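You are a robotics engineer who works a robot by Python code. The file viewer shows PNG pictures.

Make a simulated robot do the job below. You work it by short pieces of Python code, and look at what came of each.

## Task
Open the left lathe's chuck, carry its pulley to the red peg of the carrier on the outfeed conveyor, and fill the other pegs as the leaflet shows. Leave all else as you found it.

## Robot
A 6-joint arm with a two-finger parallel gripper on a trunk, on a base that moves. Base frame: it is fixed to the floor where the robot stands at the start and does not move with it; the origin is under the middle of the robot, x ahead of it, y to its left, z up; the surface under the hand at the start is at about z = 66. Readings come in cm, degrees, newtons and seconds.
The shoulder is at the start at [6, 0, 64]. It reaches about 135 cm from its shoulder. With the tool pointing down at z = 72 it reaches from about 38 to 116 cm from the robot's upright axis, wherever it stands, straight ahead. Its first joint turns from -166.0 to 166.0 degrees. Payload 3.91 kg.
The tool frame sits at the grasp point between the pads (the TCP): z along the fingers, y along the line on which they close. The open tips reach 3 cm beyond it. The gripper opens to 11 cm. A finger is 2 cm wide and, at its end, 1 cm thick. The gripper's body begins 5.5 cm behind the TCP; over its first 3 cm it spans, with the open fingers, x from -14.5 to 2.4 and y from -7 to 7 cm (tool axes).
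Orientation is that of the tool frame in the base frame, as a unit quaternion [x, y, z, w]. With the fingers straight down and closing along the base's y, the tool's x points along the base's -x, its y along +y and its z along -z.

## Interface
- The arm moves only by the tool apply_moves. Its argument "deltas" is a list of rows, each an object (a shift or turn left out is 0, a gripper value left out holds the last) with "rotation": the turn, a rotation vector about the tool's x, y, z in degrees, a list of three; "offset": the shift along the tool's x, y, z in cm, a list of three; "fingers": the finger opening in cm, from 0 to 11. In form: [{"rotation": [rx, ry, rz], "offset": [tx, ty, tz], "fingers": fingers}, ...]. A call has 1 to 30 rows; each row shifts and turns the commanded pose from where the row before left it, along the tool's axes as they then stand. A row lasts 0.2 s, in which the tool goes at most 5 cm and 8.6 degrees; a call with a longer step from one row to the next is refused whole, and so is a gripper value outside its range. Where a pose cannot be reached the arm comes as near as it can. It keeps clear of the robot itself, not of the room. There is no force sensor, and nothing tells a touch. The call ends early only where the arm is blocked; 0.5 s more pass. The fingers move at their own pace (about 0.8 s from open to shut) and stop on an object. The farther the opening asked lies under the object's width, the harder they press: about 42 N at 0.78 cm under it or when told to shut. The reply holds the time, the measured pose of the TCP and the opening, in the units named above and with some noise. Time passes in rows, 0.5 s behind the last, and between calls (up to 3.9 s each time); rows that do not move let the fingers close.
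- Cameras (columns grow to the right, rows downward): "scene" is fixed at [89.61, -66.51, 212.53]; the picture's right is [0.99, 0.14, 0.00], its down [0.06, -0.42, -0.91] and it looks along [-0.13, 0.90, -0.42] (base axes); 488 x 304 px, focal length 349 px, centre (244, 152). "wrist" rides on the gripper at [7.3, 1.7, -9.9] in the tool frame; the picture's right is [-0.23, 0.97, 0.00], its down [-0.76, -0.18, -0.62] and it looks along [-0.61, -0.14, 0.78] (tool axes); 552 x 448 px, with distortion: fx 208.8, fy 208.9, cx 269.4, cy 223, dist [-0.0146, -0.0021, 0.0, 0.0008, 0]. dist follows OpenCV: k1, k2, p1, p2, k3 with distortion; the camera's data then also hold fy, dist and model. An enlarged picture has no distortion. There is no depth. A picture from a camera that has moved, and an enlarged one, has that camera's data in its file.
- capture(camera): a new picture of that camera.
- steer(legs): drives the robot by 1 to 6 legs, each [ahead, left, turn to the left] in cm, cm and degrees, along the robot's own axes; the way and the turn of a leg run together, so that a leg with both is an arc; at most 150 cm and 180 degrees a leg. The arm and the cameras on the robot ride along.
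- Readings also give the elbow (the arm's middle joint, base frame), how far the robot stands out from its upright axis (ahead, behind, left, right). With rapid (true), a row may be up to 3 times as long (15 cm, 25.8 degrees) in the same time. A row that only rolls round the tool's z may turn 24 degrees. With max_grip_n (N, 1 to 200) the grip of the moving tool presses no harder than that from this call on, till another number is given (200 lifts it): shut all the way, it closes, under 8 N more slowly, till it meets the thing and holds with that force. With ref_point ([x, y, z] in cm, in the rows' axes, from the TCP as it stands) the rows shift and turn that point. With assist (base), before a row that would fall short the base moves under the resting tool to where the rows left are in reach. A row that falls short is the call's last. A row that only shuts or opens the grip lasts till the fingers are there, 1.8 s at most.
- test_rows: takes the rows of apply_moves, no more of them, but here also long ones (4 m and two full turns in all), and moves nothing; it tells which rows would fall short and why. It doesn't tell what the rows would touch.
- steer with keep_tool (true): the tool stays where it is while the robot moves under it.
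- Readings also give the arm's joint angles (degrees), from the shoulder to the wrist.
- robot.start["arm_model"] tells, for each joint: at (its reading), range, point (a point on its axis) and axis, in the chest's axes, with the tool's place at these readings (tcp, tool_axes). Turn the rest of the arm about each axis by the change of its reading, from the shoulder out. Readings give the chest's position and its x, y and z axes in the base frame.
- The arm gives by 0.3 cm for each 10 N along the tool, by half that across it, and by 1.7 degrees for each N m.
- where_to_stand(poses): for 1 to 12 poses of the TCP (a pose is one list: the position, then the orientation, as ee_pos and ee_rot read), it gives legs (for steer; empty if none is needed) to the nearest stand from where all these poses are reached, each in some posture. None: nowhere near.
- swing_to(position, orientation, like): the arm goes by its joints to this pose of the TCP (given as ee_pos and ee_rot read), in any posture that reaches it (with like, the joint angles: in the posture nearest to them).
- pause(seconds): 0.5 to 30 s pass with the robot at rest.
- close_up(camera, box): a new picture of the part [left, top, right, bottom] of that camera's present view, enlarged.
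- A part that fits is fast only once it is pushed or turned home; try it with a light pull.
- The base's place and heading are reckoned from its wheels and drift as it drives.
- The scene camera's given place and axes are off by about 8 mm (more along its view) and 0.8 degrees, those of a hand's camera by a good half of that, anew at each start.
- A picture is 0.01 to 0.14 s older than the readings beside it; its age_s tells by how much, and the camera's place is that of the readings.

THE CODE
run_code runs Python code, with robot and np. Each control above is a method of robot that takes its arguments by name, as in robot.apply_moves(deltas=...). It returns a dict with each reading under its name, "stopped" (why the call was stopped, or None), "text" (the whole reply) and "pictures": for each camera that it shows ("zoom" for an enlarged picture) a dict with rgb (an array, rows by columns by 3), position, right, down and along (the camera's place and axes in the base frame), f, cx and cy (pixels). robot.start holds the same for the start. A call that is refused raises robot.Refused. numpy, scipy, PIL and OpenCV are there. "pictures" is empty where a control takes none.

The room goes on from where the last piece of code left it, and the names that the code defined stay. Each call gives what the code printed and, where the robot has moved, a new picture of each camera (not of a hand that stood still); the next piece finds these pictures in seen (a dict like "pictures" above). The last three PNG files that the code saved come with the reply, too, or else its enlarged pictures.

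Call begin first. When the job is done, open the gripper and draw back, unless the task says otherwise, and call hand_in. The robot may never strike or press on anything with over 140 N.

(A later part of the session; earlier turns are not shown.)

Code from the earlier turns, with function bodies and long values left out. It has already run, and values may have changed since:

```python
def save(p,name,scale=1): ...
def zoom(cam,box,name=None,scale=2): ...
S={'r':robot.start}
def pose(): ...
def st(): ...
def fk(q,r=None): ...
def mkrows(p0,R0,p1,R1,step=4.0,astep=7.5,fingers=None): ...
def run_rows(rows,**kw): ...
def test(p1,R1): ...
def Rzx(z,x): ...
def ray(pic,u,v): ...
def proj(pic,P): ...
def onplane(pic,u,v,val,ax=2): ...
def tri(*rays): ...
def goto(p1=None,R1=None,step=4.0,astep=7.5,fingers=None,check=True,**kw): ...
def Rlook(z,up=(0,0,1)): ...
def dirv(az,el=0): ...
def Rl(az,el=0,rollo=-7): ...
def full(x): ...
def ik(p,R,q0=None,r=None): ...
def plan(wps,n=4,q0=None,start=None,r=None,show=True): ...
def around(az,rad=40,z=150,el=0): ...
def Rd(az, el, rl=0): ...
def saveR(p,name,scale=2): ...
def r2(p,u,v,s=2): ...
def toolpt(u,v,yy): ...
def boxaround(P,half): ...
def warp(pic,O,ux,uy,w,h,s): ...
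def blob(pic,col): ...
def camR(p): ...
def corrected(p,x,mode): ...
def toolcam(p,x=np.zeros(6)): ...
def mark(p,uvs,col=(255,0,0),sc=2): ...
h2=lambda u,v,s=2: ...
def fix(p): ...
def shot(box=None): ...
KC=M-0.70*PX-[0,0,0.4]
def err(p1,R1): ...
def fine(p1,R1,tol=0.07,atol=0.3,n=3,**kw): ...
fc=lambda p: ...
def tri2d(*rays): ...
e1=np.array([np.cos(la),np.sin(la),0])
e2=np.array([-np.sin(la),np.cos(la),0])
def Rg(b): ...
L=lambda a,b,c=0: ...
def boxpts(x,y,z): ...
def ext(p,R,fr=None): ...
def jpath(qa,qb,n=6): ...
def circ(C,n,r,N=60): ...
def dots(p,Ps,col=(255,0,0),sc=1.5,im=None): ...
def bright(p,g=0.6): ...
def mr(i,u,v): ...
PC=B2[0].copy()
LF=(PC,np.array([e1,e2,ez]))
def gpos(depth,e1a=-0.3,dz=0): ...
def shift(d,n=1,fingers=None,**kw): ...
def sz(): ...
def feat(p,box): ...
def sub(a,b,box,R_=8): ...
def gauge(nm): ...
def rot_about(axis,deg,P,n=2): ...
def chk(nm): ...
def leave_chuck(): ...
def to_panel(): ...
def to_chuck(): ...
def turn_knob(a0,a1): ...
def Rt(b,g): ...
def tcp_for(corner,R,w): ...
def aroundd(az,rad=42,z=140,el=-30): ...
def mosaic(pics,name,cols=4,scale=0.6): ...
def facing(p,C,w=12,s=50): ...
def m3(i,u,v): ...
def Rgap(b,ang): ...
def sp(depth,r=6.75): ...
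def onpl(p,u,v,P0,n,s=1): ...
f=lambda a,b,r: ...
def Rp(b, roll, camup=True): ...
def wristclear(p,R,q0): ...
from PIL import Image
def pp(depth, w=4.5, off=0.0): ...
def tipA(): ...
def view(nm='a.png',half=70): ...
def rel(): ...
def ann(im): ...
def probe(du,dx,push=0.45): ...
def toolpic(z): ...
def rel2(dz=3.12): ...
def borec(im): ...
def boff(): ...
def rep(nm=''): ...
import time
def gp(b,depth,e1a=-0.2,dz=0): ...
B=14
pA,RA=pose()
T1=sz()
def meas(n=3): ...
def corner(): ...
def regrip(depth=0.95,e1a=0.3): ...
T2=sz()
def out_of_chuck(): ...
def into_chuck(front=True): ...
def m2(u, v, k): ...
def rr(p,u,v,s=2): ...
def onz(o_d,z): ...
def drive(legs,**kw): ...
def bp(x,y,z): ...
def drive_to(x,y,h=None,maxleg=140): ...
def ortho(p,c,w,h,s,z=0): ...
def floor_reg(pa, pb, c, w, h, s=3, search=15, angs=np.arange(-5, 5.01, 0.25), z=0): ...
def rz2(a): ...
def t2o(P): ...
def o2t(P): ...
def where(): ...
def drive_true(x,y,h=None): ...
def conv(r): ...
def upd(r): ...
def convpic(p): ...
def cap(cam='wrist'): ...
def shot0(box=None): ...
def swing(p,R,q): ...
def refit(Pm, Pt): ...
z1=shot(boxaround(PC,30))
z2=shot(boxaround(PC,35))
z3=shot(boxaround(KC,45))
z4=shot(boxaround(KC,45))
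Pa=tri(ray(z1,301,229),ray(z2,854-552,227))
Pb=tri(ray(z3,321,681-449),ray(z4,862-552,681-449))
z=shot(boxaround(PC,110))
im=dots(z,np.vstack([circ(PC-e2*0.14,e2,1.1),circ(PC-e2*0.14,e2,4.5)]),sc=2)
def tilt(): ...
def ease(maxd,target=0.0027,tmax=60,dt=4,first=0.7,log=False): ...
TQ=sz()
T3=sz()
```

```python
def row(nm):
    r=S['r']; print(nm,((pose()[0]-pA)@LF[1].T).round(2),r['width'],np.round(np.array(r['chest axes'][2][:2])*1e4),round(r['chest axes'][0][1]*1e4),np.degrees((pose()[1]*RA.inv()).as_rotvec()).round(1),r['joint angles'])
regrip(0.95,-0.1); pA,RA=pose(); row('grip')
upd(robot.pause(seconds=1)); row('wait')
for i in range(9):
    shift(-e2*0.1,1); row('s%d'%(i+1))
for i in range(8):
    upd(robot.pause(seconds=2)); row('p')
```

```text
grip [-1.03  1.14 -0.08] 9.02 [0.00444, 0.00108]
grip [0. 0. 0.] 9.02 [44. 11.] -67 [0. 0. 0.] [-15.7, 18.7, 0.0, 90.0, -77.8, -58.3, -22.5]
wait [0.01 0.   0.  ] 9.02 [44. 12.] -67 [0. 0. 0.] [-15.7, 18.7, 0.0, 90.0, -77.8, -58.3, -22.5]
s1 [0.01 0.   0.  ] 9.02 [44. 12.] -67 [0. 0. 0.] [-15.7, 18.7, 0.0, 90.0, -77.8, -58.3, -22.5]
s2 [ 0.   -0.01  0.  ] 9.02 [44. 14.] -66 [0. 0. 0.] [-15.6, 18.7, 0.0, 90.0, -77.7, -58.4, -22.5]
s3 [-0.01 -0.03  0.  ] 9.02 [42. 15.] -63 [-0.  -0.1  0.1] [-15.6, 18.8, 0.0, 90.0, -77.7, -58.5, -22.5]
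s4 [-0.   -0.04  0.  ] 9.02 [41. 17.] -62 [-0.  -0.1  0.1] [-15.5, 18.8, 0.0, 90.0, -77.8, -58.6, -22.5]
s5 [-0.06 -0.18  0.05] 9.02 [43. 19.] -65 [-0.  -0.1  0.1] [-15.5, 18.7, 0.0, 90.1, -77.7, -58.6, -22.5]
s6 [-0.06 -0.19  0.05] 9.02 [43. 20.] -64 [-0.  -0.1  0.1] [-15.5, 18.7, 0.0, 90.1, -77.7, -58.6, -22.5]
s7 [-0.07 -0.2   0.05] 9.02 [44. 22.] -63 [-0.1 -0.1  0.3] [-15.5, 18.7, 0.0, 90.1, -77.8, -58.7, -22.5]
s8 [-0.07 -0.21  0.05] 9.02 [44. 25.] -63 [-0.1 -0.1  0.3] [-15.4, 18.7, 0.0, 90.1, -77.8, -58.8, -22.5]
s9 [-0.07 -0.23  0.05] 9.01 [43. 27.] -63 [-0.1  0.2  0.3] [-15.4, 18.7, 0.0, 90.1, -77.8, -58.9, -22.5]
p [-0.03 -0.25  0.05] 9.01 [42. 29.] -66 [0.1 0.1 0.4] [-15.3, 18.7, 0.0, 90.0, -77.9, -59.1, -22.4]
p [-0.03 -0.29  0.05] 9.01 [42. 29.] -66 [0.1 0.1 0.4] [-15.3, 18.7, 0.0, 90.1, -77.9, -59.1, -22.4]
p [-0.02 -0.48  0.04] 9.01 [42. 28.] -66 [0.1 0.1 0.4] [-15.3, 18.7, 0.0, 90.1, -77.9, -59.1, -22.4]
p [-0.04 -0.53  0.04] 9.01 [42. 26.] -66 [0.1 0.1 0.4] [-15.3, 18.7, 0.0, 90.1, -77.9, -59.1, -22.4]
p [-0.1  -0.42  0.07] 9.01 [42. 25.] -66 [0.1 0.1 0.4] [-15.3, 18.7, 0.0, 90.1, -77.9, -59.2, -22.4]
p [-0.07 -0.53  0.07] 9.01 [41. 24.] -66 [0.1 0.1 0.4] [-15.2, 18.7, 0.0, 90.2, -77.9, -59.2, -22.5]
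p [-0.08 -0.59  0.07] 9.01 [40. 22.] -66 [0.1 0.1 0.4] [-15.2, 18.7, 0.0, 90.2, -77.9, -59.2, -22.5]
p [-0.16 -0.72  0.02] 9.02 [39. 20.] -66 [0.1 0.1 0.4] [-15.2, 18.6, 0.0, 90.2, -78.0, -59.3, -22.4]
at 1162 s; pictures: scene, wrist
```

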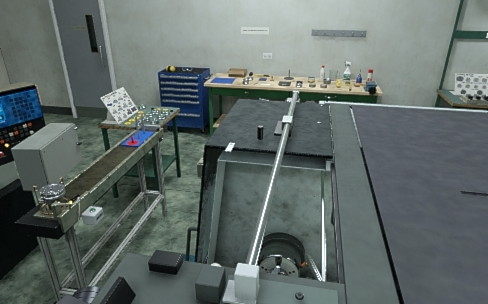

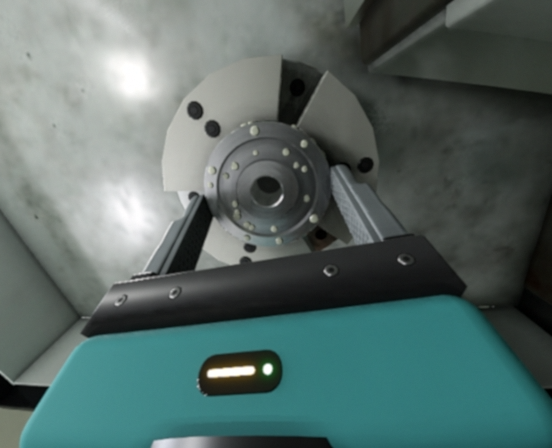

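```python
shift(e2*0.2,1)
def ease(maxd,target=0.0029,tmax=90,dt=2.5,first=0.8):
    p0=pose()[0]; t0=S['r']['t']
    shift(-e2*first,4); s=first; T_=[]
    while True:
        d=-(pose()[0]-p0)@e2; tl=tilt(); T_.append(tl*1e4)
        if d>maxd or S['r']['width']<8.8 or S['r']['stopped'] or S['r']['t']-t0>tmax: break
        if tl<target-0.00005 and s-d<0.95:
            k=0.14 if tl<target-0.0004 else 0.07
            shift(-e2*k,1); s+=k
        upd(robot.pause(seconds=dt))
    print('  ease: t %.0f d %.2f mean tilt %.0f'%(S['r']['t']-t0,d,np.mean(T_)),'w',S['r']['width'])
    if S['r']['width']>8.8: shift(e2*max(0,s-d-0.1),2)
    else: shift(-e2*0.2,1)
    return d
def look():
    upd(robot.apply_moves(deltas=[{'fingers':11}])); goto(gp(B,-0.9),Rg(B),step=1)
    goto(gp(B,-0.9)-e1*4.5,Rg(B),step=2); t=sz(); w=shot(boxaround(PC,100)); goto(gp(B,-0.9),Rg(B),step=2)
    return t,w
t0=time.time()
for i in range(6):
    regrip(0.93,0.0); ease(0.62)
Tn,Wn=look(); print(time.time()-t0)
mosaic([T2,Tn],'a.png',2,1.5)
```

```text
grip [-1.18  1.02  0.01] 9.01 [0.00444, 0.00108]
  ease: t 31 d 0.63 mean tilt 28 w 9.0
grip [-0.98  1.12 -0.17] 9.01 [0.00503, 0.00131]
  ease: t 20 d 0.73 mean tilt 27 w 9.0
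grip [-0.94  0.92 -0.2 ] 9.0 [0.00473, 0.0012]
  ease: t 12 d 0.65 mean tilt 25 w 9.0
grip [-0.89  1.05 -0.02] 9.0 [0.00503, 0.00131]
  ease: t 20 d 0.72 mean tilt 27 w 8.99
grip [-0.85  0.85 -0.11] 9.01 [0.00473, 0.0013]
  ease: t 21 d 0.67 mean tilt 27 w 9.0
grip [-0.95  1.07 -0.06] 9.0 [0.00473, 0.0013]
  ease: t 15 d 0.64 mean tilt 27 w 9.0
128.20946550369263
at 1308 s; pictures: scene, wrist, a.png
```

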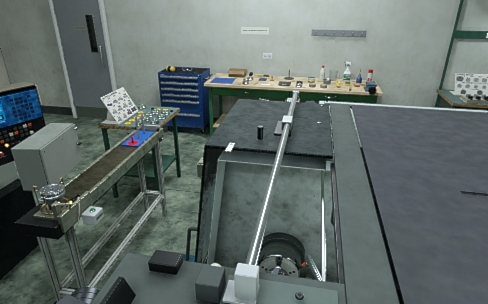

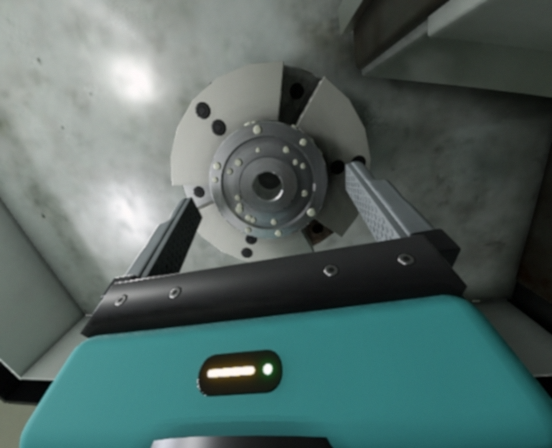

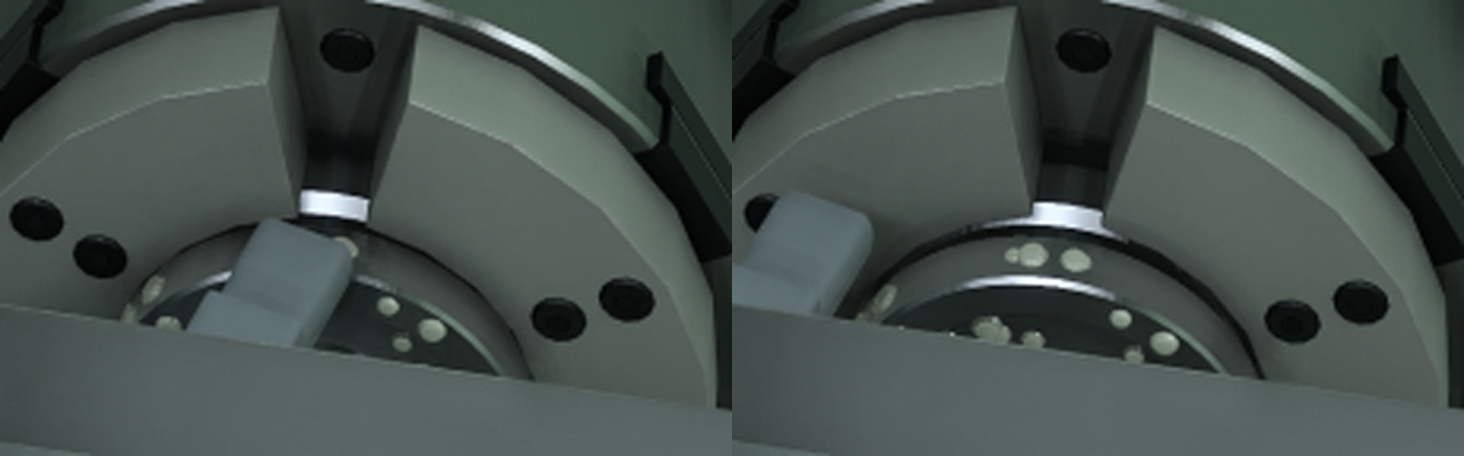

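```python
t0=time.time()
for i in range(6):
    regrip(0.93,0.0); ease(0.95)
Tp=Tn; Tn,Wn=look(); print(time.time()-t0)
mosaic([Tp,Tn],'a.png',2,1.5)
```

```text
grip [-0.91  0.84 -0.07] 9.0 [0.00445, 0.00098]
  ease: t 53 d 0.98 mean tilt 28 w 8.99
grip [-0.88  1.03 -0.09] 9.01 [0.00493, 0.00131]
  ease: t 29 d 1.10 mean tilt 28 w 9.01
grip [-0.99  0.99 -0.08] 9.01 [0.00415, 0.00096]
  ease: t 46 d 1.08 mean tilt 27 w 9.0
grip [-0.82  1.14  0.04] 8.98 [0.00502, 0.00141]
  ease: t 26 d 1.06 mean tilt 27 w 8.98
grip [-0.91  1.06 -0.14] 9.0 [0.00444, 0.00118]
  ease: t 26 d 1.12 mean tilt 26 w 9.0
grip [-0.97  1.11 -0.12] 8.97 [0.00463, 0.00129]
  ease: t 21 d 1.00 mean tilt 26 w 8.97
234.07368350028992
at 1536 s; pictures: scene, wrist, a.png
```

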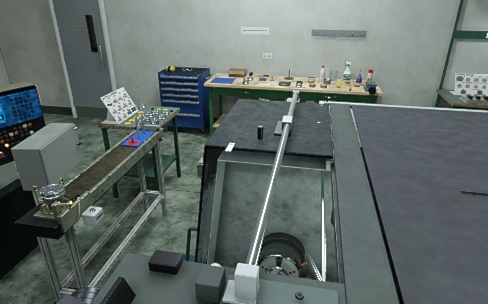

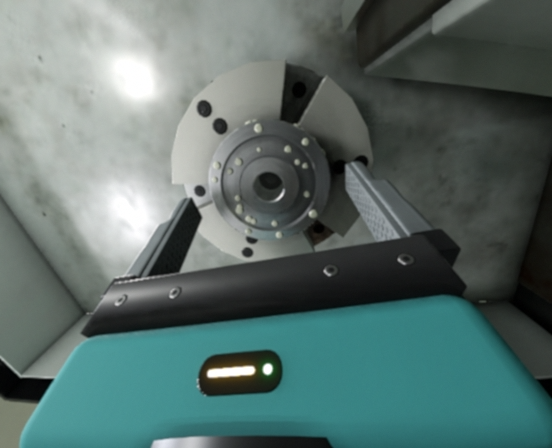

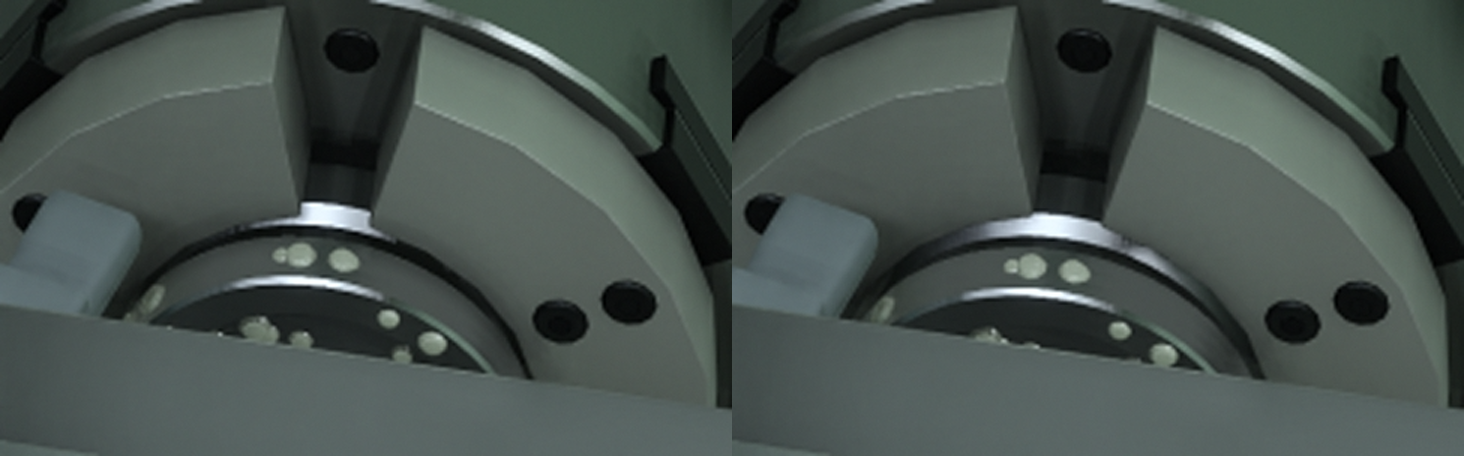

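```python
t0=time.time(); ts=S['r']['t']
while S['r']['t']-ts<270:
    regrip(0.93,0.0); ease(1.1)
Tp=Tn; Tn,Wn=look(); print(time.time()-t0)
mosaic([Tp,Tn],'a.png',2,1.5)
```

```text
grip [-1.04  1.06 -0.16] 8.99 [0.00464, 0.00119]
  ease: t 16 d 1.12 mean tilt 22 w 8.99
grip [-0.96  0.96 -0.1 ] 9.0 [0.00503, 0.00121]
  ease: t 32 d 1.13 mean tilt 26 w 8.99
grip [-1.09  1.   -0.12] 8.97 [0.00473, 0.0013]
  ease: t 26 d 1.14 mean tilt 26 w 8.96
grip [-0.98  0.97 -0.03] 8.98 [0.00444, 0.00108]
  ease: t 27 d 1.14 mean tilt 25 w 8.98
grip [-0.97  0.88 -0.1 ] 8.99 [0.00473, 0.0013]
  ease: t 29 d 1.18 mean tilt 25 w 8.99
grip [-0.84  0.91 -0.08] 8.99 [0.00444, 0.00108]
  ease: t 29 d 1.14 mean tilt 25 w 8.98
grip [-0.94  0.87 -0.13] 8.99 [0.00473, 0.0013]
  ease: t 27 d 1.16 mean tilt 26 w 8.99
grip [-0.79  1.07 -0.07] 8.99 [0.00492, 0.00141]
  ease: t 27 d 1.27 mean tilt 24 w 8.99
grip [-1.06  0.93 -0.06] 8.97 [0.00532, 0.00143]
  ease: t 24 d 1.16 mean tilt 26 w 8.97
grip [-1.1   0.9  -0.05] 8.96 [0.00434, 0.00107]
  ease: t 30 d 1.16 mean tilt 25 w 8.95
310.92370414733887
at 1842 s; pictures: scene, wrist, a.png
```

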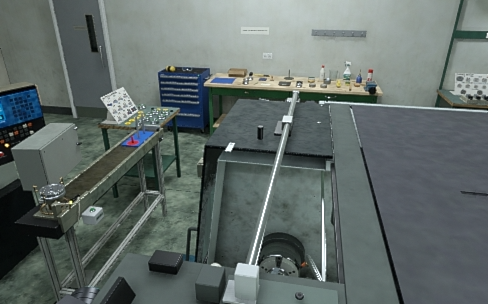

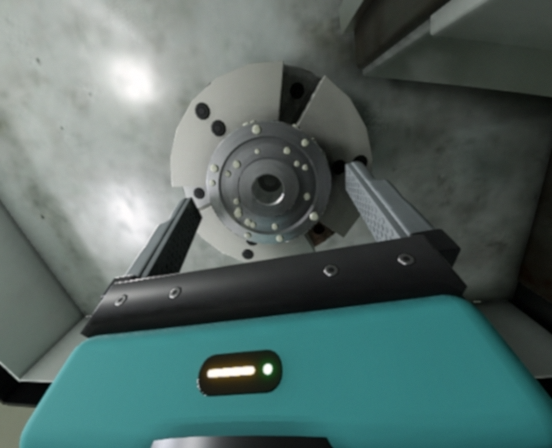

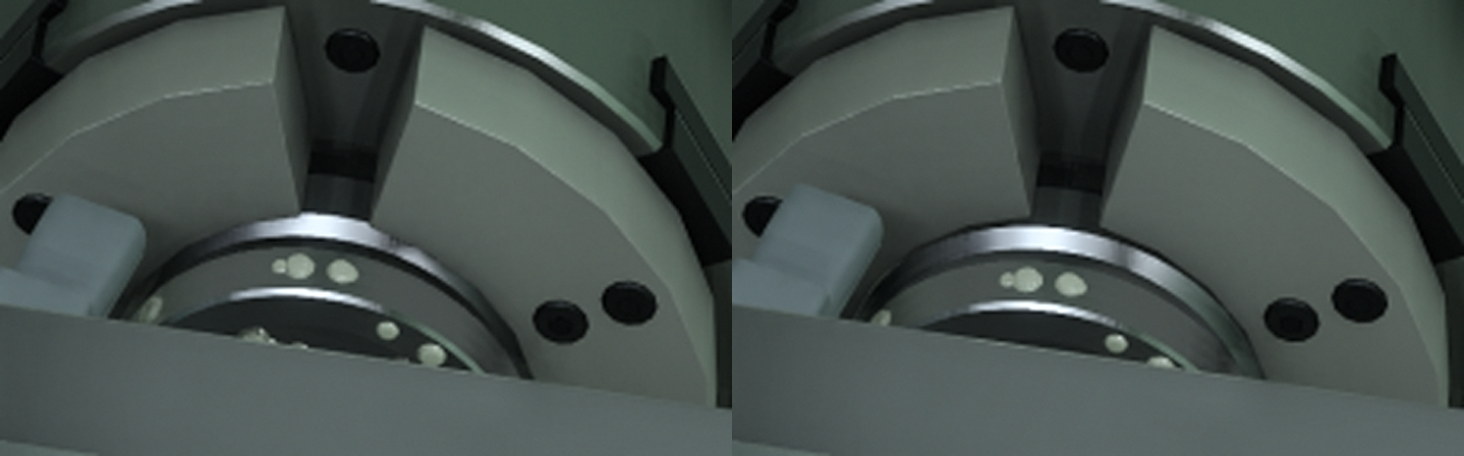

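```python
t0=time.time(); ts=S['r']['t']
while S['r']['t']-ts<230:
    regrip(0.95,0.15); ease(0.9)
Tp=Tn; Tn,Wn=look(); print(time.time()-t0)
mosaic([Tp,Tn],'a.png',2,1.5)
```

```text
grip [-1.08  1.03 -0.06] 8.98 [0.00444, 0.00108]
  ease: t 18 d 0.97 mean tilt 24 w 8.98
grip [-0.87  0.9  -0.08] 9.0 [0.00492, 0.00141]
  ease: t 21 d 0.99 mean tilt 24 w 9.0
grip [-0.81  1.03 -0.14] 8.99 [0.00473, 0.0013]
  ease: t 18 d 0.99 mean tilt 24 w 8.99
grip [-0.82  0.9  -0.13] 9.01 [0.00503, 0.00131]
  ease: t 21 d 1.09 mean tilt 25 w 9.01
grip [-0.87  0.81 -0.1 ] 9.0 [0.00473, 0.0013]
  ease: t 21 d 0.95 mean tilt 26 w 9.0
grip [-0.96  1.01 -0.01] 9.03 [0.00503, 0.00131]
  ease: t 18 d 0.97 mean tilt 25 w 9.03
grip [-0.84  1.   -0.05] 8.97 [0.00434, 0.00107]
  ease: t 18 d 1.00 mean tilt 25 w 8.97
grip [-0.66  0.84 -0.14] 9.0 [0.00415, 0.00096]
  ease: t 22 d 0.97 mean tilt 24 w 9.0
grip [-0.71  1.03  0.02] 9.0 [0.00482, 0.0014]
  ease: t 21 d 1.17 mean tilt 24 w 9.0
grip [-0.91  0.94 -0.11] 9.0 [0.00415, 0.00096]
  ease: t 18 d 0.93 mean tilt 24 w 9.0
229.85409593582153
at 2079 s; pictures: scene, wrist, a.png
```

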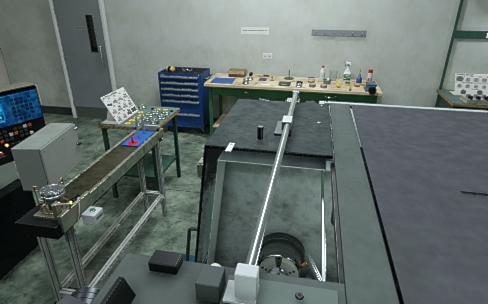

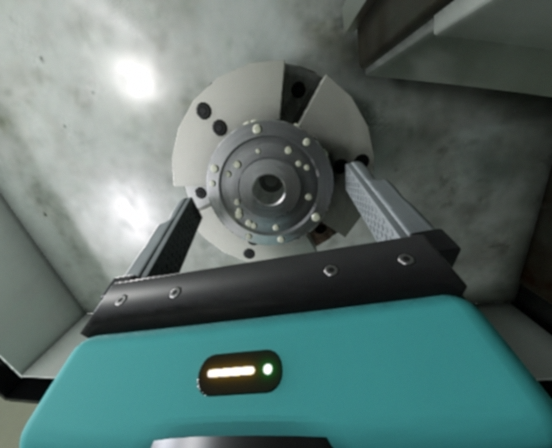

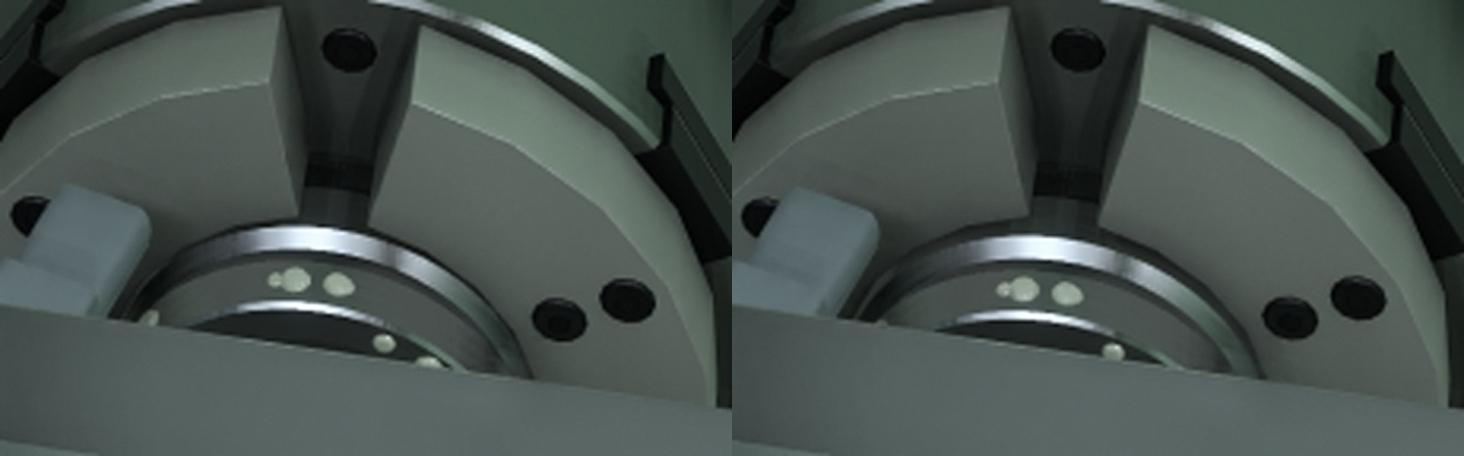

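```python
def stroke(maxd=0.6,target=0.0029,dt=2.0,tmax=60):
    p0=pose()[0]; t0=S['r']['t']; tl0=tilt()
    shift(-e2*0.8,4); s=0.8; T_=[]
    while True:
        d=-(pose()[0]-p0)@e2; tl=tilt(); T_.append(tl*1e4)
        if d>maxd or S['r']['width']<8.8 or S['r']['stopped'] or S['r']['t']-t0>tmax: break
        if tl<target-0.00005 and s-d<0.95:
            k=0.14 if tl<target-0.0004 else 0.07
            shift(-e2*k,1); s+=k
        upd(robot.pause(seconds=dt))
    free=tl<0.0017 or S['r']['width']<8.8 or bool(S['r']['stopped'])
    print('  stroke: t %.0f s %.2f d %.2f tilt0 %.0f mean %.0f last %.0f'%(S['r']['t']-t0,s,d,tl0*1e4,np.mean(T_),tl*1e4),'w',S['r']['width'],'corner',corner().round(2),'FREE?' if free else '')
    return free,s,d
def readvance(s,d):
    back=max(0,s-d-0.1); shift(e2*back,1)
    upd(robot.apply_moves(deltas=[{'offset':[0,0,0]}],max_grip_n=6))
    shift(e2*(s-back),3)
    upd(robot.apply_moves(deltas=[{'offset':[0,0,0]},{'offset':[0,0,0]}],max_grip_n=200))
regrip(0.97,0.15)
for i in range(4):
    fr,s,d=stroke()
    if fr: break
    readvance(s,d); print('  back at',corner().round(2),S['r']['width'],tilt())
mosaic([Tn,sz()],'a.png',2,1.5)
```

```text
grip [-0.84  0.96 -0.06] 9.01 [0.00444, 0.00108]
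  stroke: t 13 s 1.43 d 0.71 tilt0 11 mean 25 last 26 w 9.01 corner [-0.94  0.24 -0.1 ] 
  back at [-0.76  0.76 -0.07] 9.0 0.00059
  stroke: t 15 s 1.50 d 0.74 tilt0 6 mean 24 last 24 w 9.0 corner [-1.05  0.01 -0.19] 
  back at [-0.74  0.83 -0.01] 9.01 0.00068
  stroke: t 13 s 1.50 d 0.74 tilt0 7 mean 23 last 25 w 9.01 corner [-0.94  0.08 -0.01] 
  back at [-0.67  0.96 -0.06] 9.01 0.00068
  stroke: t 8 s 1.15 d 0.60 tilt0 7 mean 24 last 25 w 9.0 corner [-0.88  0.36 -0.11] 
  back at [-0.8   0.84 -0.06] 9.01 0.00059
at 2142 s; pictures: scene, wrist, a.png
```

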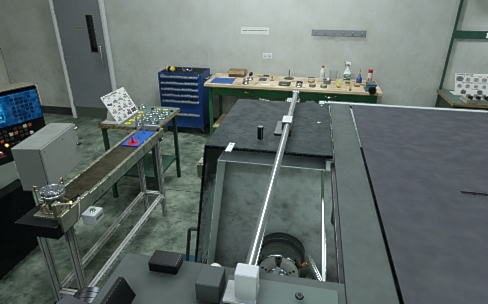

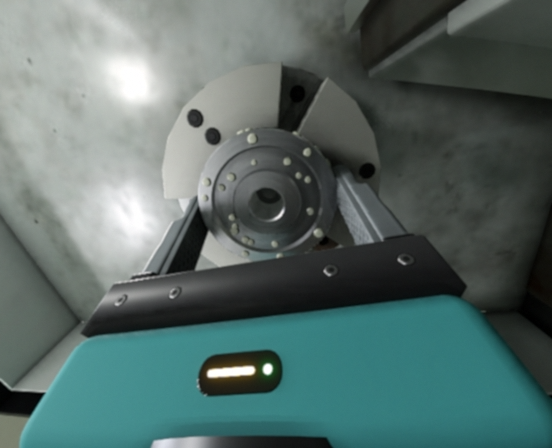

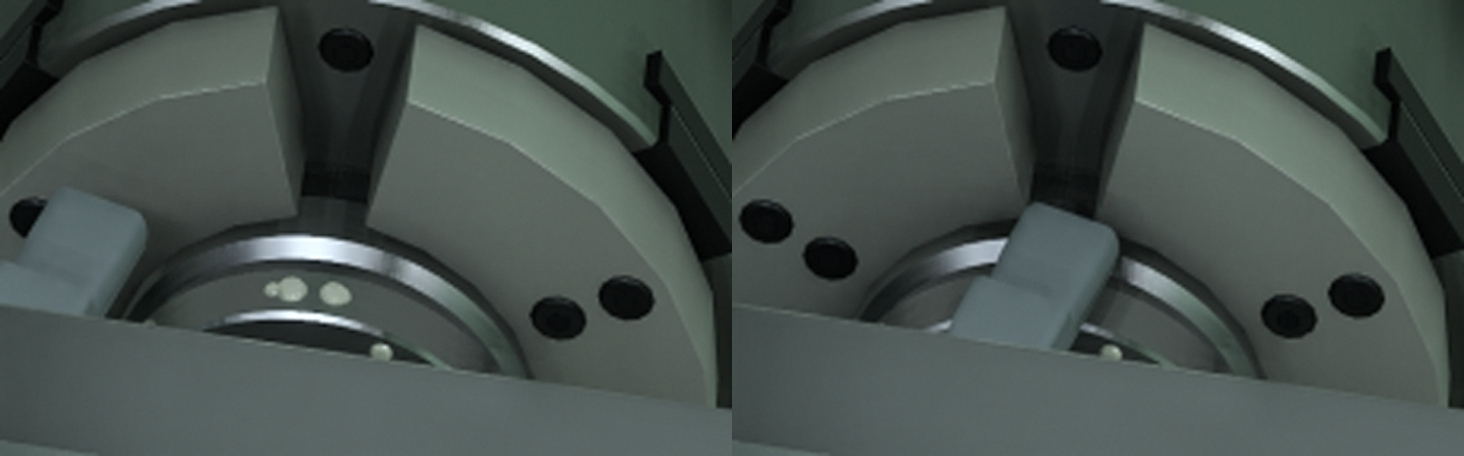

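```python
ts=S['r']['t']; Tp=sz()
while S['r']['t']-ts<280:
    fr,s,d=stroke(0.55)
    if fr: break
    readvance(s,d)
print(corner(),S['r']['chest axes'][2])
mosaic([Tp,sz()],'a.png',2,1.5)
```

```text
stroke: t 10 s 1.36 d 0.59 tilt0 6 mean 22 last 23 w 9.01 corner [-0.92  0.25 -0.06] 
  stroke: t 10 s 1.36 d 0.62 tilt0 7 mean 24 last 25 w 9.02 corner [-0.97  0.32 -0.1 ] 
  stroke: t 13 s 1.43 d 0.72 tilt0 8 mean 24 last 25 w 8.99 corner [-1.08  0.17 -0.16] 
  stroke: t 10 s 1.36 d 0.56 tilt0 6 mean 22 last 25 w 9.0 corner [-0.86  0.16 -0.15] 
  stroke: t 13 s 1.43 d 0.66 tilt0 7 mean 24 last 24 w 9.01 corner [-0.9   0.08 -0.06] 
  stroke: t 10 s 1.36 d 0.69 tilt0 7 mean 23 last 25 w 9.01 corner [-0.98  0.1   0.05] 
  stroke: t 11 s 1.36 d 0.67 tilt0 7 mean 22 last 24 w 8.97 corner [-1.02  0.18 -0.02] 
  stroke: t 13 s 1.43 d 0.59 tilt0 7 mean 24 last 26 w 9.01 corner [-0.97  0.27 -0.1 ] 
  stroke: t 13 s 1.50 d 0.68 tilt0 7 mean 23 last 27 w 9.02 corner [-1.03  0.15 -0.06] 
  stroke: t 13 s 1.43 d 0.67 tilt0 6 mean 23 last 23 w 8.99 corner [-0.86  0.04 -0.22] 
  stroke: t 13 s 1.50 d 0.65 tilt0 7 mean 23 last 25 w 8.99 corner [-1.02  0.17 -0.05] 
  stroke: t 8 s 1.22 d 0.57 tilt0 6 mean 20 last 22 w 8.98 corner [-0.87  0.18 -0.1 ] 
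  stroke: t 11 s 1.36 d 0.64 tilt0 7 mean 22 last 23 w 9.01 corner [-1.01  0.27 -0.05] 
  stroke: t 13 s 1.43 d 0.62 tilt0 7 mean 24 last 24 w 9.0 corner [-1.02  0.22 -0.07] 
  stroke: t 11 s 1.36 d 0.61 tilt0 7 mean 23 last 24 w 9.02 corner [-1.02  0.13 -0.06] 
  stroke: t 11 s 1.36 d 0.71 tilt0 7 mean 23 last 24 w 9.01 corner [-1.01  0.16 -0.14] 
  stroke: t 10 s 1.36 d 0.60 tilt0 7 mean 19 last 21 w 8.98 corner [-1.04  0.07  0.  ] 
  stroke: t 8 s 1.22 d 0.58 tilt0 7 mean 22 last 23 w 8.98 corner [-0.99  0.29  0.  ] 
  stroke: t 10 s 1.36 d 0.60 tilt0 7 mean 21 last 22 w 8.98 corner [-0.93  0.21  0.  ] 
  stroke: t 13 s 1.43 d 0.76 tilt0 7 mean 24 last 24 w 9.0 corner [-1.15  0.13 -0.09] 
[-0.63  0.87 -0.2 ] [0.00467, 0.00069, 1.0]
at 2423 s; pictures: scene, wrist, a.png
```

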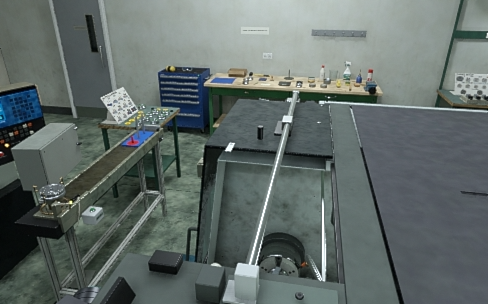

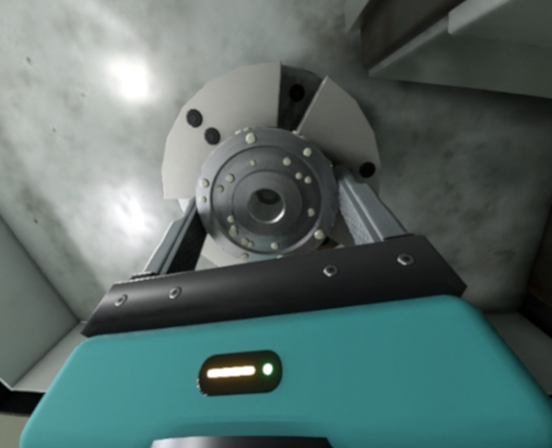

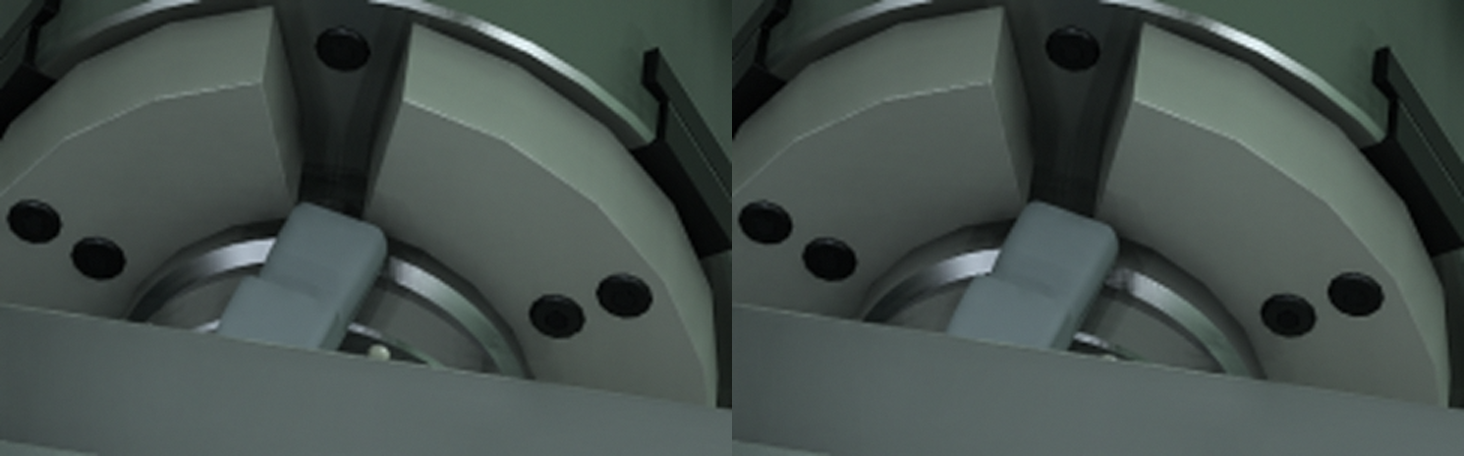

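```python
ts=S['r']['t']; Tp=sz()
while S['r']['t']-ts<280:
    fr,s,d=stroke(0.55)
    if fr: break
    readvance(s,d)
print(corner(),S['r']['chest axes'][2])
mosaic([Tp,sz()],'a.png',2,1.5)
```

```text
stroke: t 11 s 1.36 d 0.55 tilt0 7 mean 23 last 24 w 8.99 corner [-0.94  0.32 -0.04] 
  stroke: t 10 s 1.29 d 0.64 tilt0 8 mean 24 last 24 w 9.0 corner [-0.82  0.3  -0.08] 
  stroke: t 13 s 1.43 d 0.69 tilt0 7 mean 24 last 24 w 9.0 corner [-1.07  0.17 -0.16] 
  stroke: t 10 s 1.36 d 0.65 tilt0 6 mean 23 last 23 w 9.02 corner [-0.91  0.26 -0.06] 
  stroke: t 10 s 1.29 d 0.65 tilt0 6 mean 23 last 22 w 9.02 corner [-1.08  0.28 -0.09] 
  stroke: t 11 s 1.36 d 0.60 tilt0 7 mean 22 last 24 w 8.98 corner [-0.97  0.22 -0.07] 
  stroke: t 11 s 1.36 d 0.66 tilt0 7 mean 22 last 24 w 9.0 corner [-0.94  0.2  -0.1 ] 
  stroke: t 8 s 1.22 d 0.59 tilt0 6 mean 20 last 21 w 8.99 corner [-1.05  0.18 -0.08] 
  stroke: t 11 s 1.36 d 0.67 tilt0 6 mean 20 last 20 w 8.99 corner [-0.99  0.06 -0.06] 
  stroke: t 10 s 1.36 d 0.70 tilt0 7 mean 23 last 24 w 8.99 corner [-1.    0.19 -0.18] 
  stroke: t 8 s 1.22 d 0.56 tilt0 8 mean 21 last 22 w 9.01 corner [-1.    0.32 -0.19] 
  stroke: t 11 s 1.36 d 0.68 tilt0 6 mean 21 last 22 w 8.99 corner [-0.93  0.19 -0.05] 
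  stroke: t 10 s 1.36 d 0.60 tilt0 7 mean 22 last 24 w 9.01 corner [-0.94  0.3  -0.1 ] 
  stroke: t 8 s 1.22 d 0.60 tilt0 7 mean 22 last 23 w 9.01 corner [-0.83  0.36 -0.01] 
  stroke: t 8 s 1.22 d 0.67 tilt0 4 mean 20 last 21 w 9.02 corner [-0.81  0.14 -0.09] 
  stroke: t 8 s 1.22 d 0.56 tilt0 5 mean 20 last 20 w 9.0 corner [-0.79  0.23 -0.02] 
  stroke: t 8 s 1.22 d 0.62 tilt0 6 mean 23 last 23 w 9.0 corner [-0.76  0.35 -0.09] 
  stroke: t 6 s 1.08 d 0.56 tilt0 7 mean 22 last 23 w 9.0 corner [-0.85  0.44 -0.04] 
  stroke: t 11 s 1.36 d 0.65 tilt0 7 mean 23 last 25 w 9.0 corner [-0.85  0.24 -0.09] 
  stroke: t 8 s 1.22 d 0.64 tilt0 7 mean 23 last 25 w 8.99 corner [-0.84  0.21 -0.15] 
  stroke: t 8 s 1.22 d 0.62 tilt0 7 mean 20 last 20 w 9.03 corner [-0.73  0.27 -0.1 ] 
  stroke: t 8 s 1.22 d 0.57 tilt0 8 mean 21 last 22 w 8.99 corner [-0.84  0.33 -0.17] 
  stroke: t 10 s 1.36 d 0.73 tilt0 7 mean 22 last 22 w 8.98 corner [-0.76  0.04  0.03] 
[-0.6   0.99 -0.04] [0.00476, 0.0008, 1.0]
at 2708 s; pictures: scene, wrist, a.png
```

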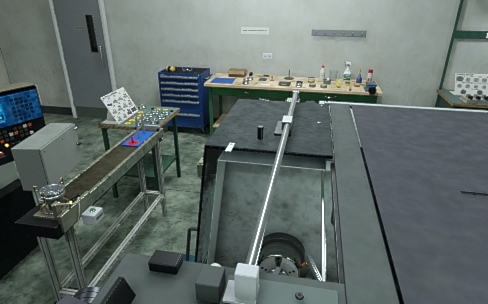

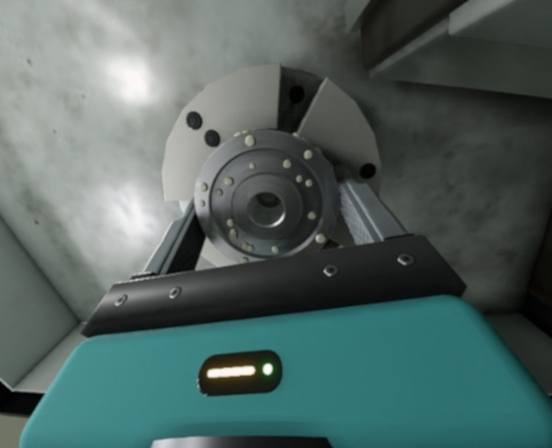

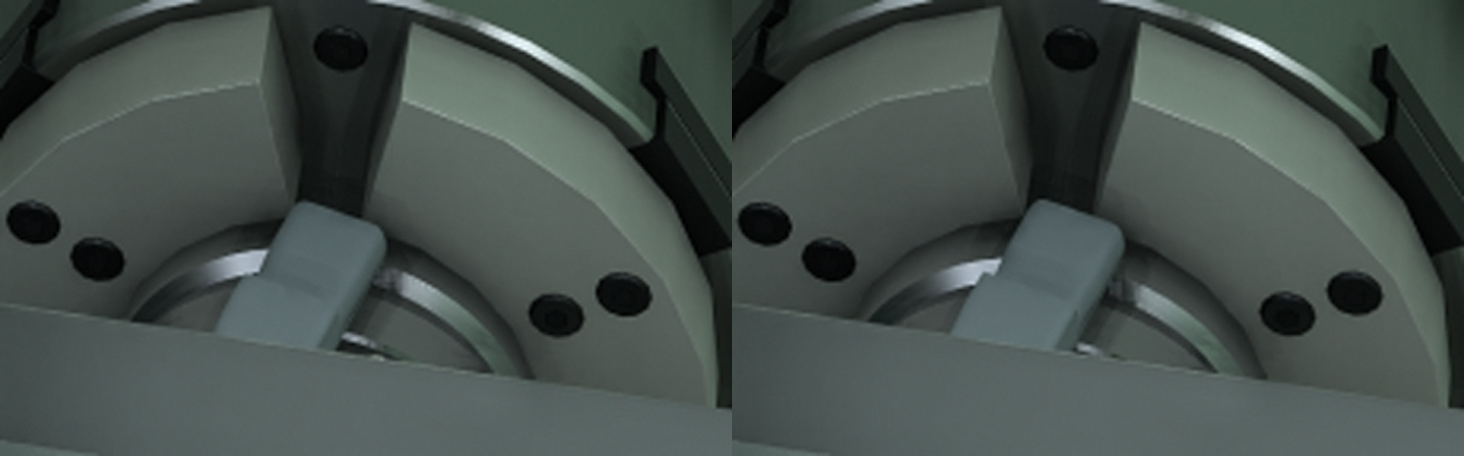

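```python
ts=S['r']['t']; Tp=sz()
while S['r']['t']-ts<280:
    fr,s,d=stroke(0.55)
    if fr: break
    readvance(s,d)
print(corner(),S['r']['chest axes'][2])
mosaic([Tp,sz()],'a.png',2,1.5)
```

```text
stroke: t 8 s 1.15 d 0.68 tilt0 8 mean 23 last 22 w 8.98 corner [-0.92  0.31 -0.06] 
  stroke: t 9 s 1.22 d 0.61 tilt0 7 mean 21 last 22 w 8.98 corner [-0.87  0.24 -0.12] 
  stroke: t 8 s 1.22 d 0.68 tilt0 6 mean 19 last 19 w 9.0 corner [-0.91  0.13  0.  ] 
  stroke: t 8 s 1.22 d 0.59 tilt0 7 mean 21 last 21 w 9.0 corner [-0.93  0.25  0.04] 
  stroke: t 8 s 1.22 d 0.63 tilt0 7 mean 23 last 24 w 9.0 corner [-0.91  0.15  0.09] 
  stroke: t 8 s 1.22 d 0.71 tilt0 7 mean 21 last 22 w 9.02 corner [-0.93  0.14 -0.13] 
  stroke: t 8 s 1.22 d 0.58 tilt0 7 mean 21 last 21 w 9.01 corner [-0.96  0.19 -0.1 ] 
  stroke: t 8 s 1.22 d 0.63 tilt0 7 mean 21 last 20 w 8.99 corner [-0.83  0.24 -0.09] 
  stroke: t 10 s 1.36 d 0.73 tilt0 7 mean 20 last 20 w 8.98 corner [-0.81  0.05 -0.1 ] 
  stroke: t 8 s 1.22 d 0.75 tilt0 6 mean 19 last 20 w 8.98 corner [-0.75  0.17 -0.04] 
  stroke: t 8 s 1.22 d 0.63 tilt0 6 mean 21 last 21 w 8.99 corner [-0.94  0.25 -0.1 ] 
  stroke: t 6 s 1.08 d 0.56 tilt0 6 mean 22 last 22 w 8.99 corner [-0.66  0.32 -0.05] 
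  stroke: t 8 s 1.22 d 0.62 tilt0 7 mean 21 last 22 w 8.99 corner [-0.76  0.29 -0.05] 
  stroke: t 8 s 1.22 d 0.64 tilt0 8 mean 22 last 22 w 9.02 corner [-0.72  0.25 -0.11] 
  stroke: t 8 s 1.22 d 0.55 tilt0 7 mean 20 last 21 w 9.01 corner [-0.78  0.36 -0.07] 
  stroke: t 10 s 1.36 d 0.68 tilt0 7 mean 22 last 22 w 9.01 corner [-0.72  0.2  -0.23] 
  stroke: t 8 s 1.22 d 0.60 tilt0 7 mean 19 last 19 w 8.98 corner [-0.86  0.3   0.02] 
  stroke: t 8 s 1.22 d 0.59 tilt0 6 mean 20 last 19 w 9.01 corner [-0.8   0.26 -0.11] 
  stroke: t 8 s 1.22 d 0.65 tilt0 7 mean 20 last 20 w 9.01 corner [-0.72  0.22 -0.08] 
  stroke: t 8 s 1.22 d 0.73 tilt0 6 mean 20 last 20 w 9.01 corner [-0.89  0.26 -0.11] 
  stroke: t 6 s 1.08 d 0.61 tilt0 6 mean 22 last 22 w 9.02 corner [-0.84  0.41 -0.07] 
  stroke: t 8 s 1.22 d 0.60 tilt0 7 mean 20 last 19 w 9.01 corner [-0.85  0.31 -0.08] 
  stroke: t 8 s 1.22 d 0.69 tilt0 7 mean 19 last 18 w 9.01 corner [-0.8   0.22 -0.13] 
  stroke: t 10 s 1.36 d 0.67 tilt0 7 mean 21 last 20 w 9.03 corner [-0.94  0.09 -0.16] 
  stroke: t 6 s 1.08 d 0.55 tilt0 7 mean 23 last 23 w 8.99 corner [-0.73  0.56 -0.16] 
  stroke: t 8 s 1.22 d 0.66 tilt0 7 mean 21 last 20 w 8.99 corner [-0.8   0.36 -0.19] 
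[-0.5   1.18 -0.05] [0.00457, 0.00059, 1.0]
at 2993 s; pictures: scene, wrist, a.png
```

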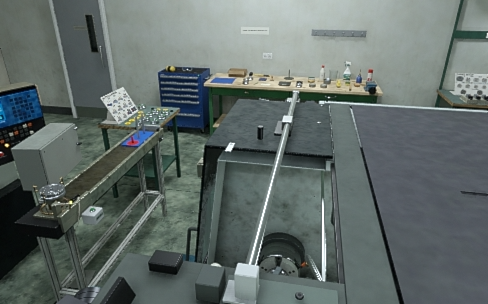

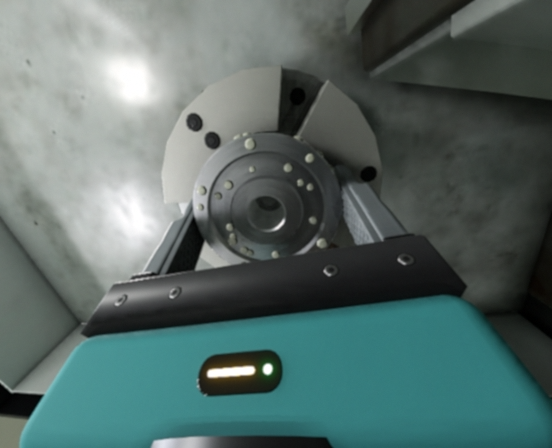

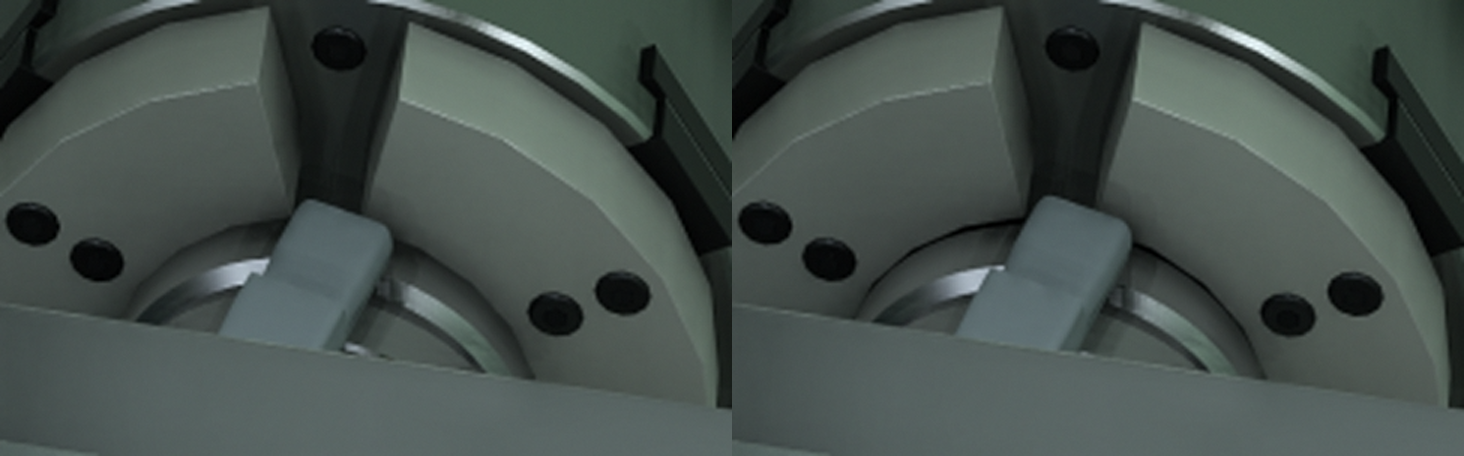

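```python
ts=S['r']['t']; Tp=sz()
while S['r']['t']-ts<240:
    fr,s,d=stroke(0.5)
    if fr: break
    readvance(s,d)
print(corner(),S['r']['chest axes'][2])
mosaic([Tp,sz()],'a.png',2,1.5)
```

```text
stroke: t 6 s 1.08 d 0.50 tilt0 6 mean 23 last 23 w 9.0 corner [-0.74  0.67 -0.13] 
  stroke: t 4 s 0.94 d 0.51 tilt0 6 mean 22 last 23 w 9.01 corner [-0.72  0.62  0.  ] 
  stroke: t 6 s 1.08 d 0.54 tilt0 7 mean 22 last 23 w 8.97 corner [-0.73  0.6  -0.18] 
  stroke: t 8 s 1.22 d 0.71 tilt0 6 mean 20 last 20 w 9.03 corner [-0.78  0.34 -0.03] 
  stroke: t 6 s 1.08 d 0.54 tilt0 7 mean 18 last 19 w 9.03 corner [-0.62  0.48 -0.07] 
  stroke: t 6 s 1.08 d 0.58 tilt0 7 mean 20 last 20 w 9.03 corner [-0.63  0.56 -0.21] 
  stroke: t 6 s 1.08 d 0.55 tilt0 7 mean 21 last 22 w 9.01 corner [-0.69  0.52 -0.12] 
  stroke: t 8 s 1.22 d 1.25 tilt0 8 mean 19 last 11 w 8.96 corner [-0.25 -0.21 -0.22] FREE?
[-0.25 -0.21 -0.22] [0.00494, 0.00111, 1.0]
at 3060 s; pictures: scene, wrist, a.png
```

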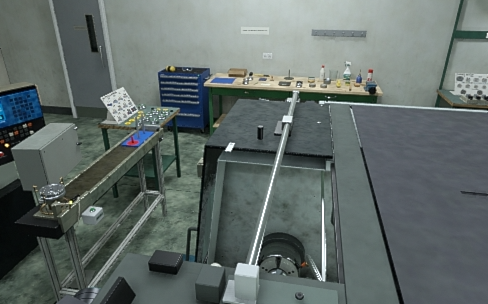

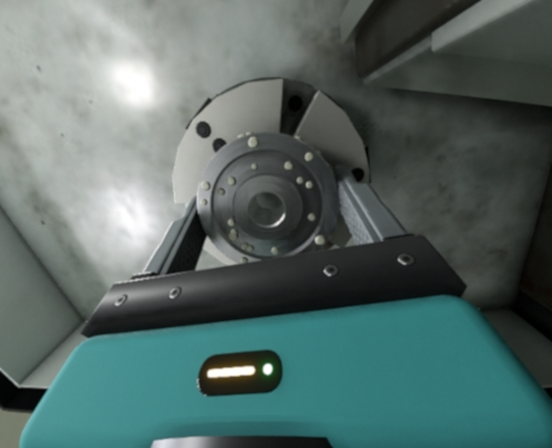

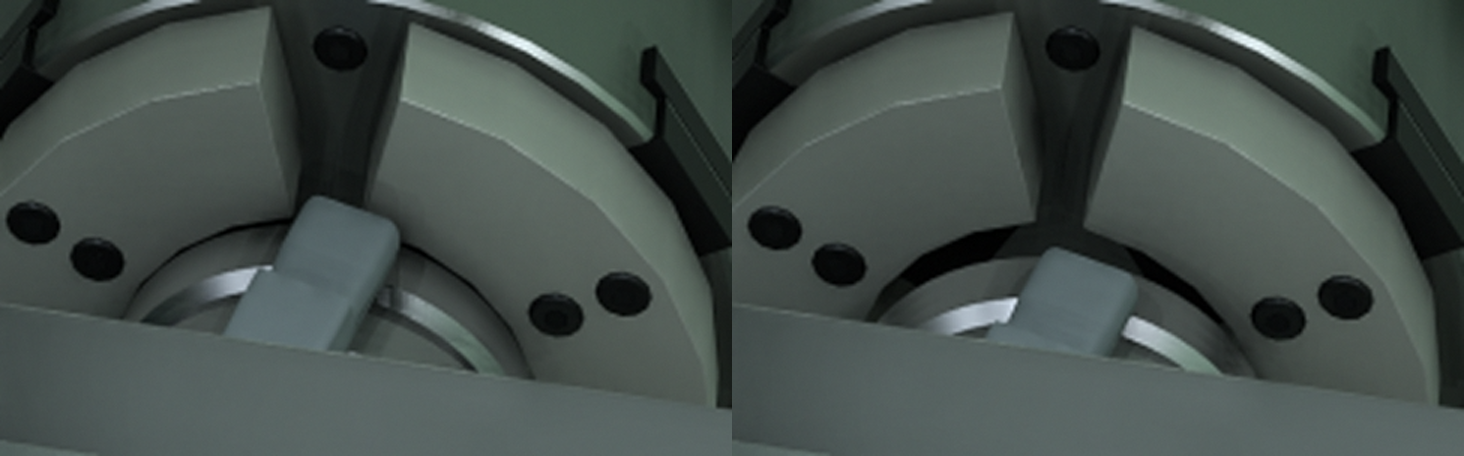

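```python
PB=[185,120,355,258]
H0=toolpic(shot(PB)); 
goto(gp(B,-0.6)-e1*4,Rg(B),step=1,astep=3)
for w in [(L(-8,-7,0),Rg(30)),(L(-15,-10,0),Rg(38)),(L(-28,-17,3),Rg(44)),(L(-42,-22,12),Rg(48))]: goto(*w,step=2,astep=3)
st(); H1=toolpic(shot(PB))
mosaic([bright(H0),bright(H1)],'a.png',2,1.4)
```

```text
t 3070.8 pos [44.64, 22.718, 116.88] rot [-0.6333, 0.3136, -0.3136, 0.6343] w 8.97 
 q [-26.0, -35.2, 0.0, 128.0, -76.8, -12.2, -13.5] base [np.float64(0.7), np.float64(-0.17), np.float64(-0.44)] elbow [-20.799, -13.635, 115.07] out [47.3, 30.8, 31.0, 30.5] stopped None
at 3071 s; pictures: scene, wrist, a.png
```

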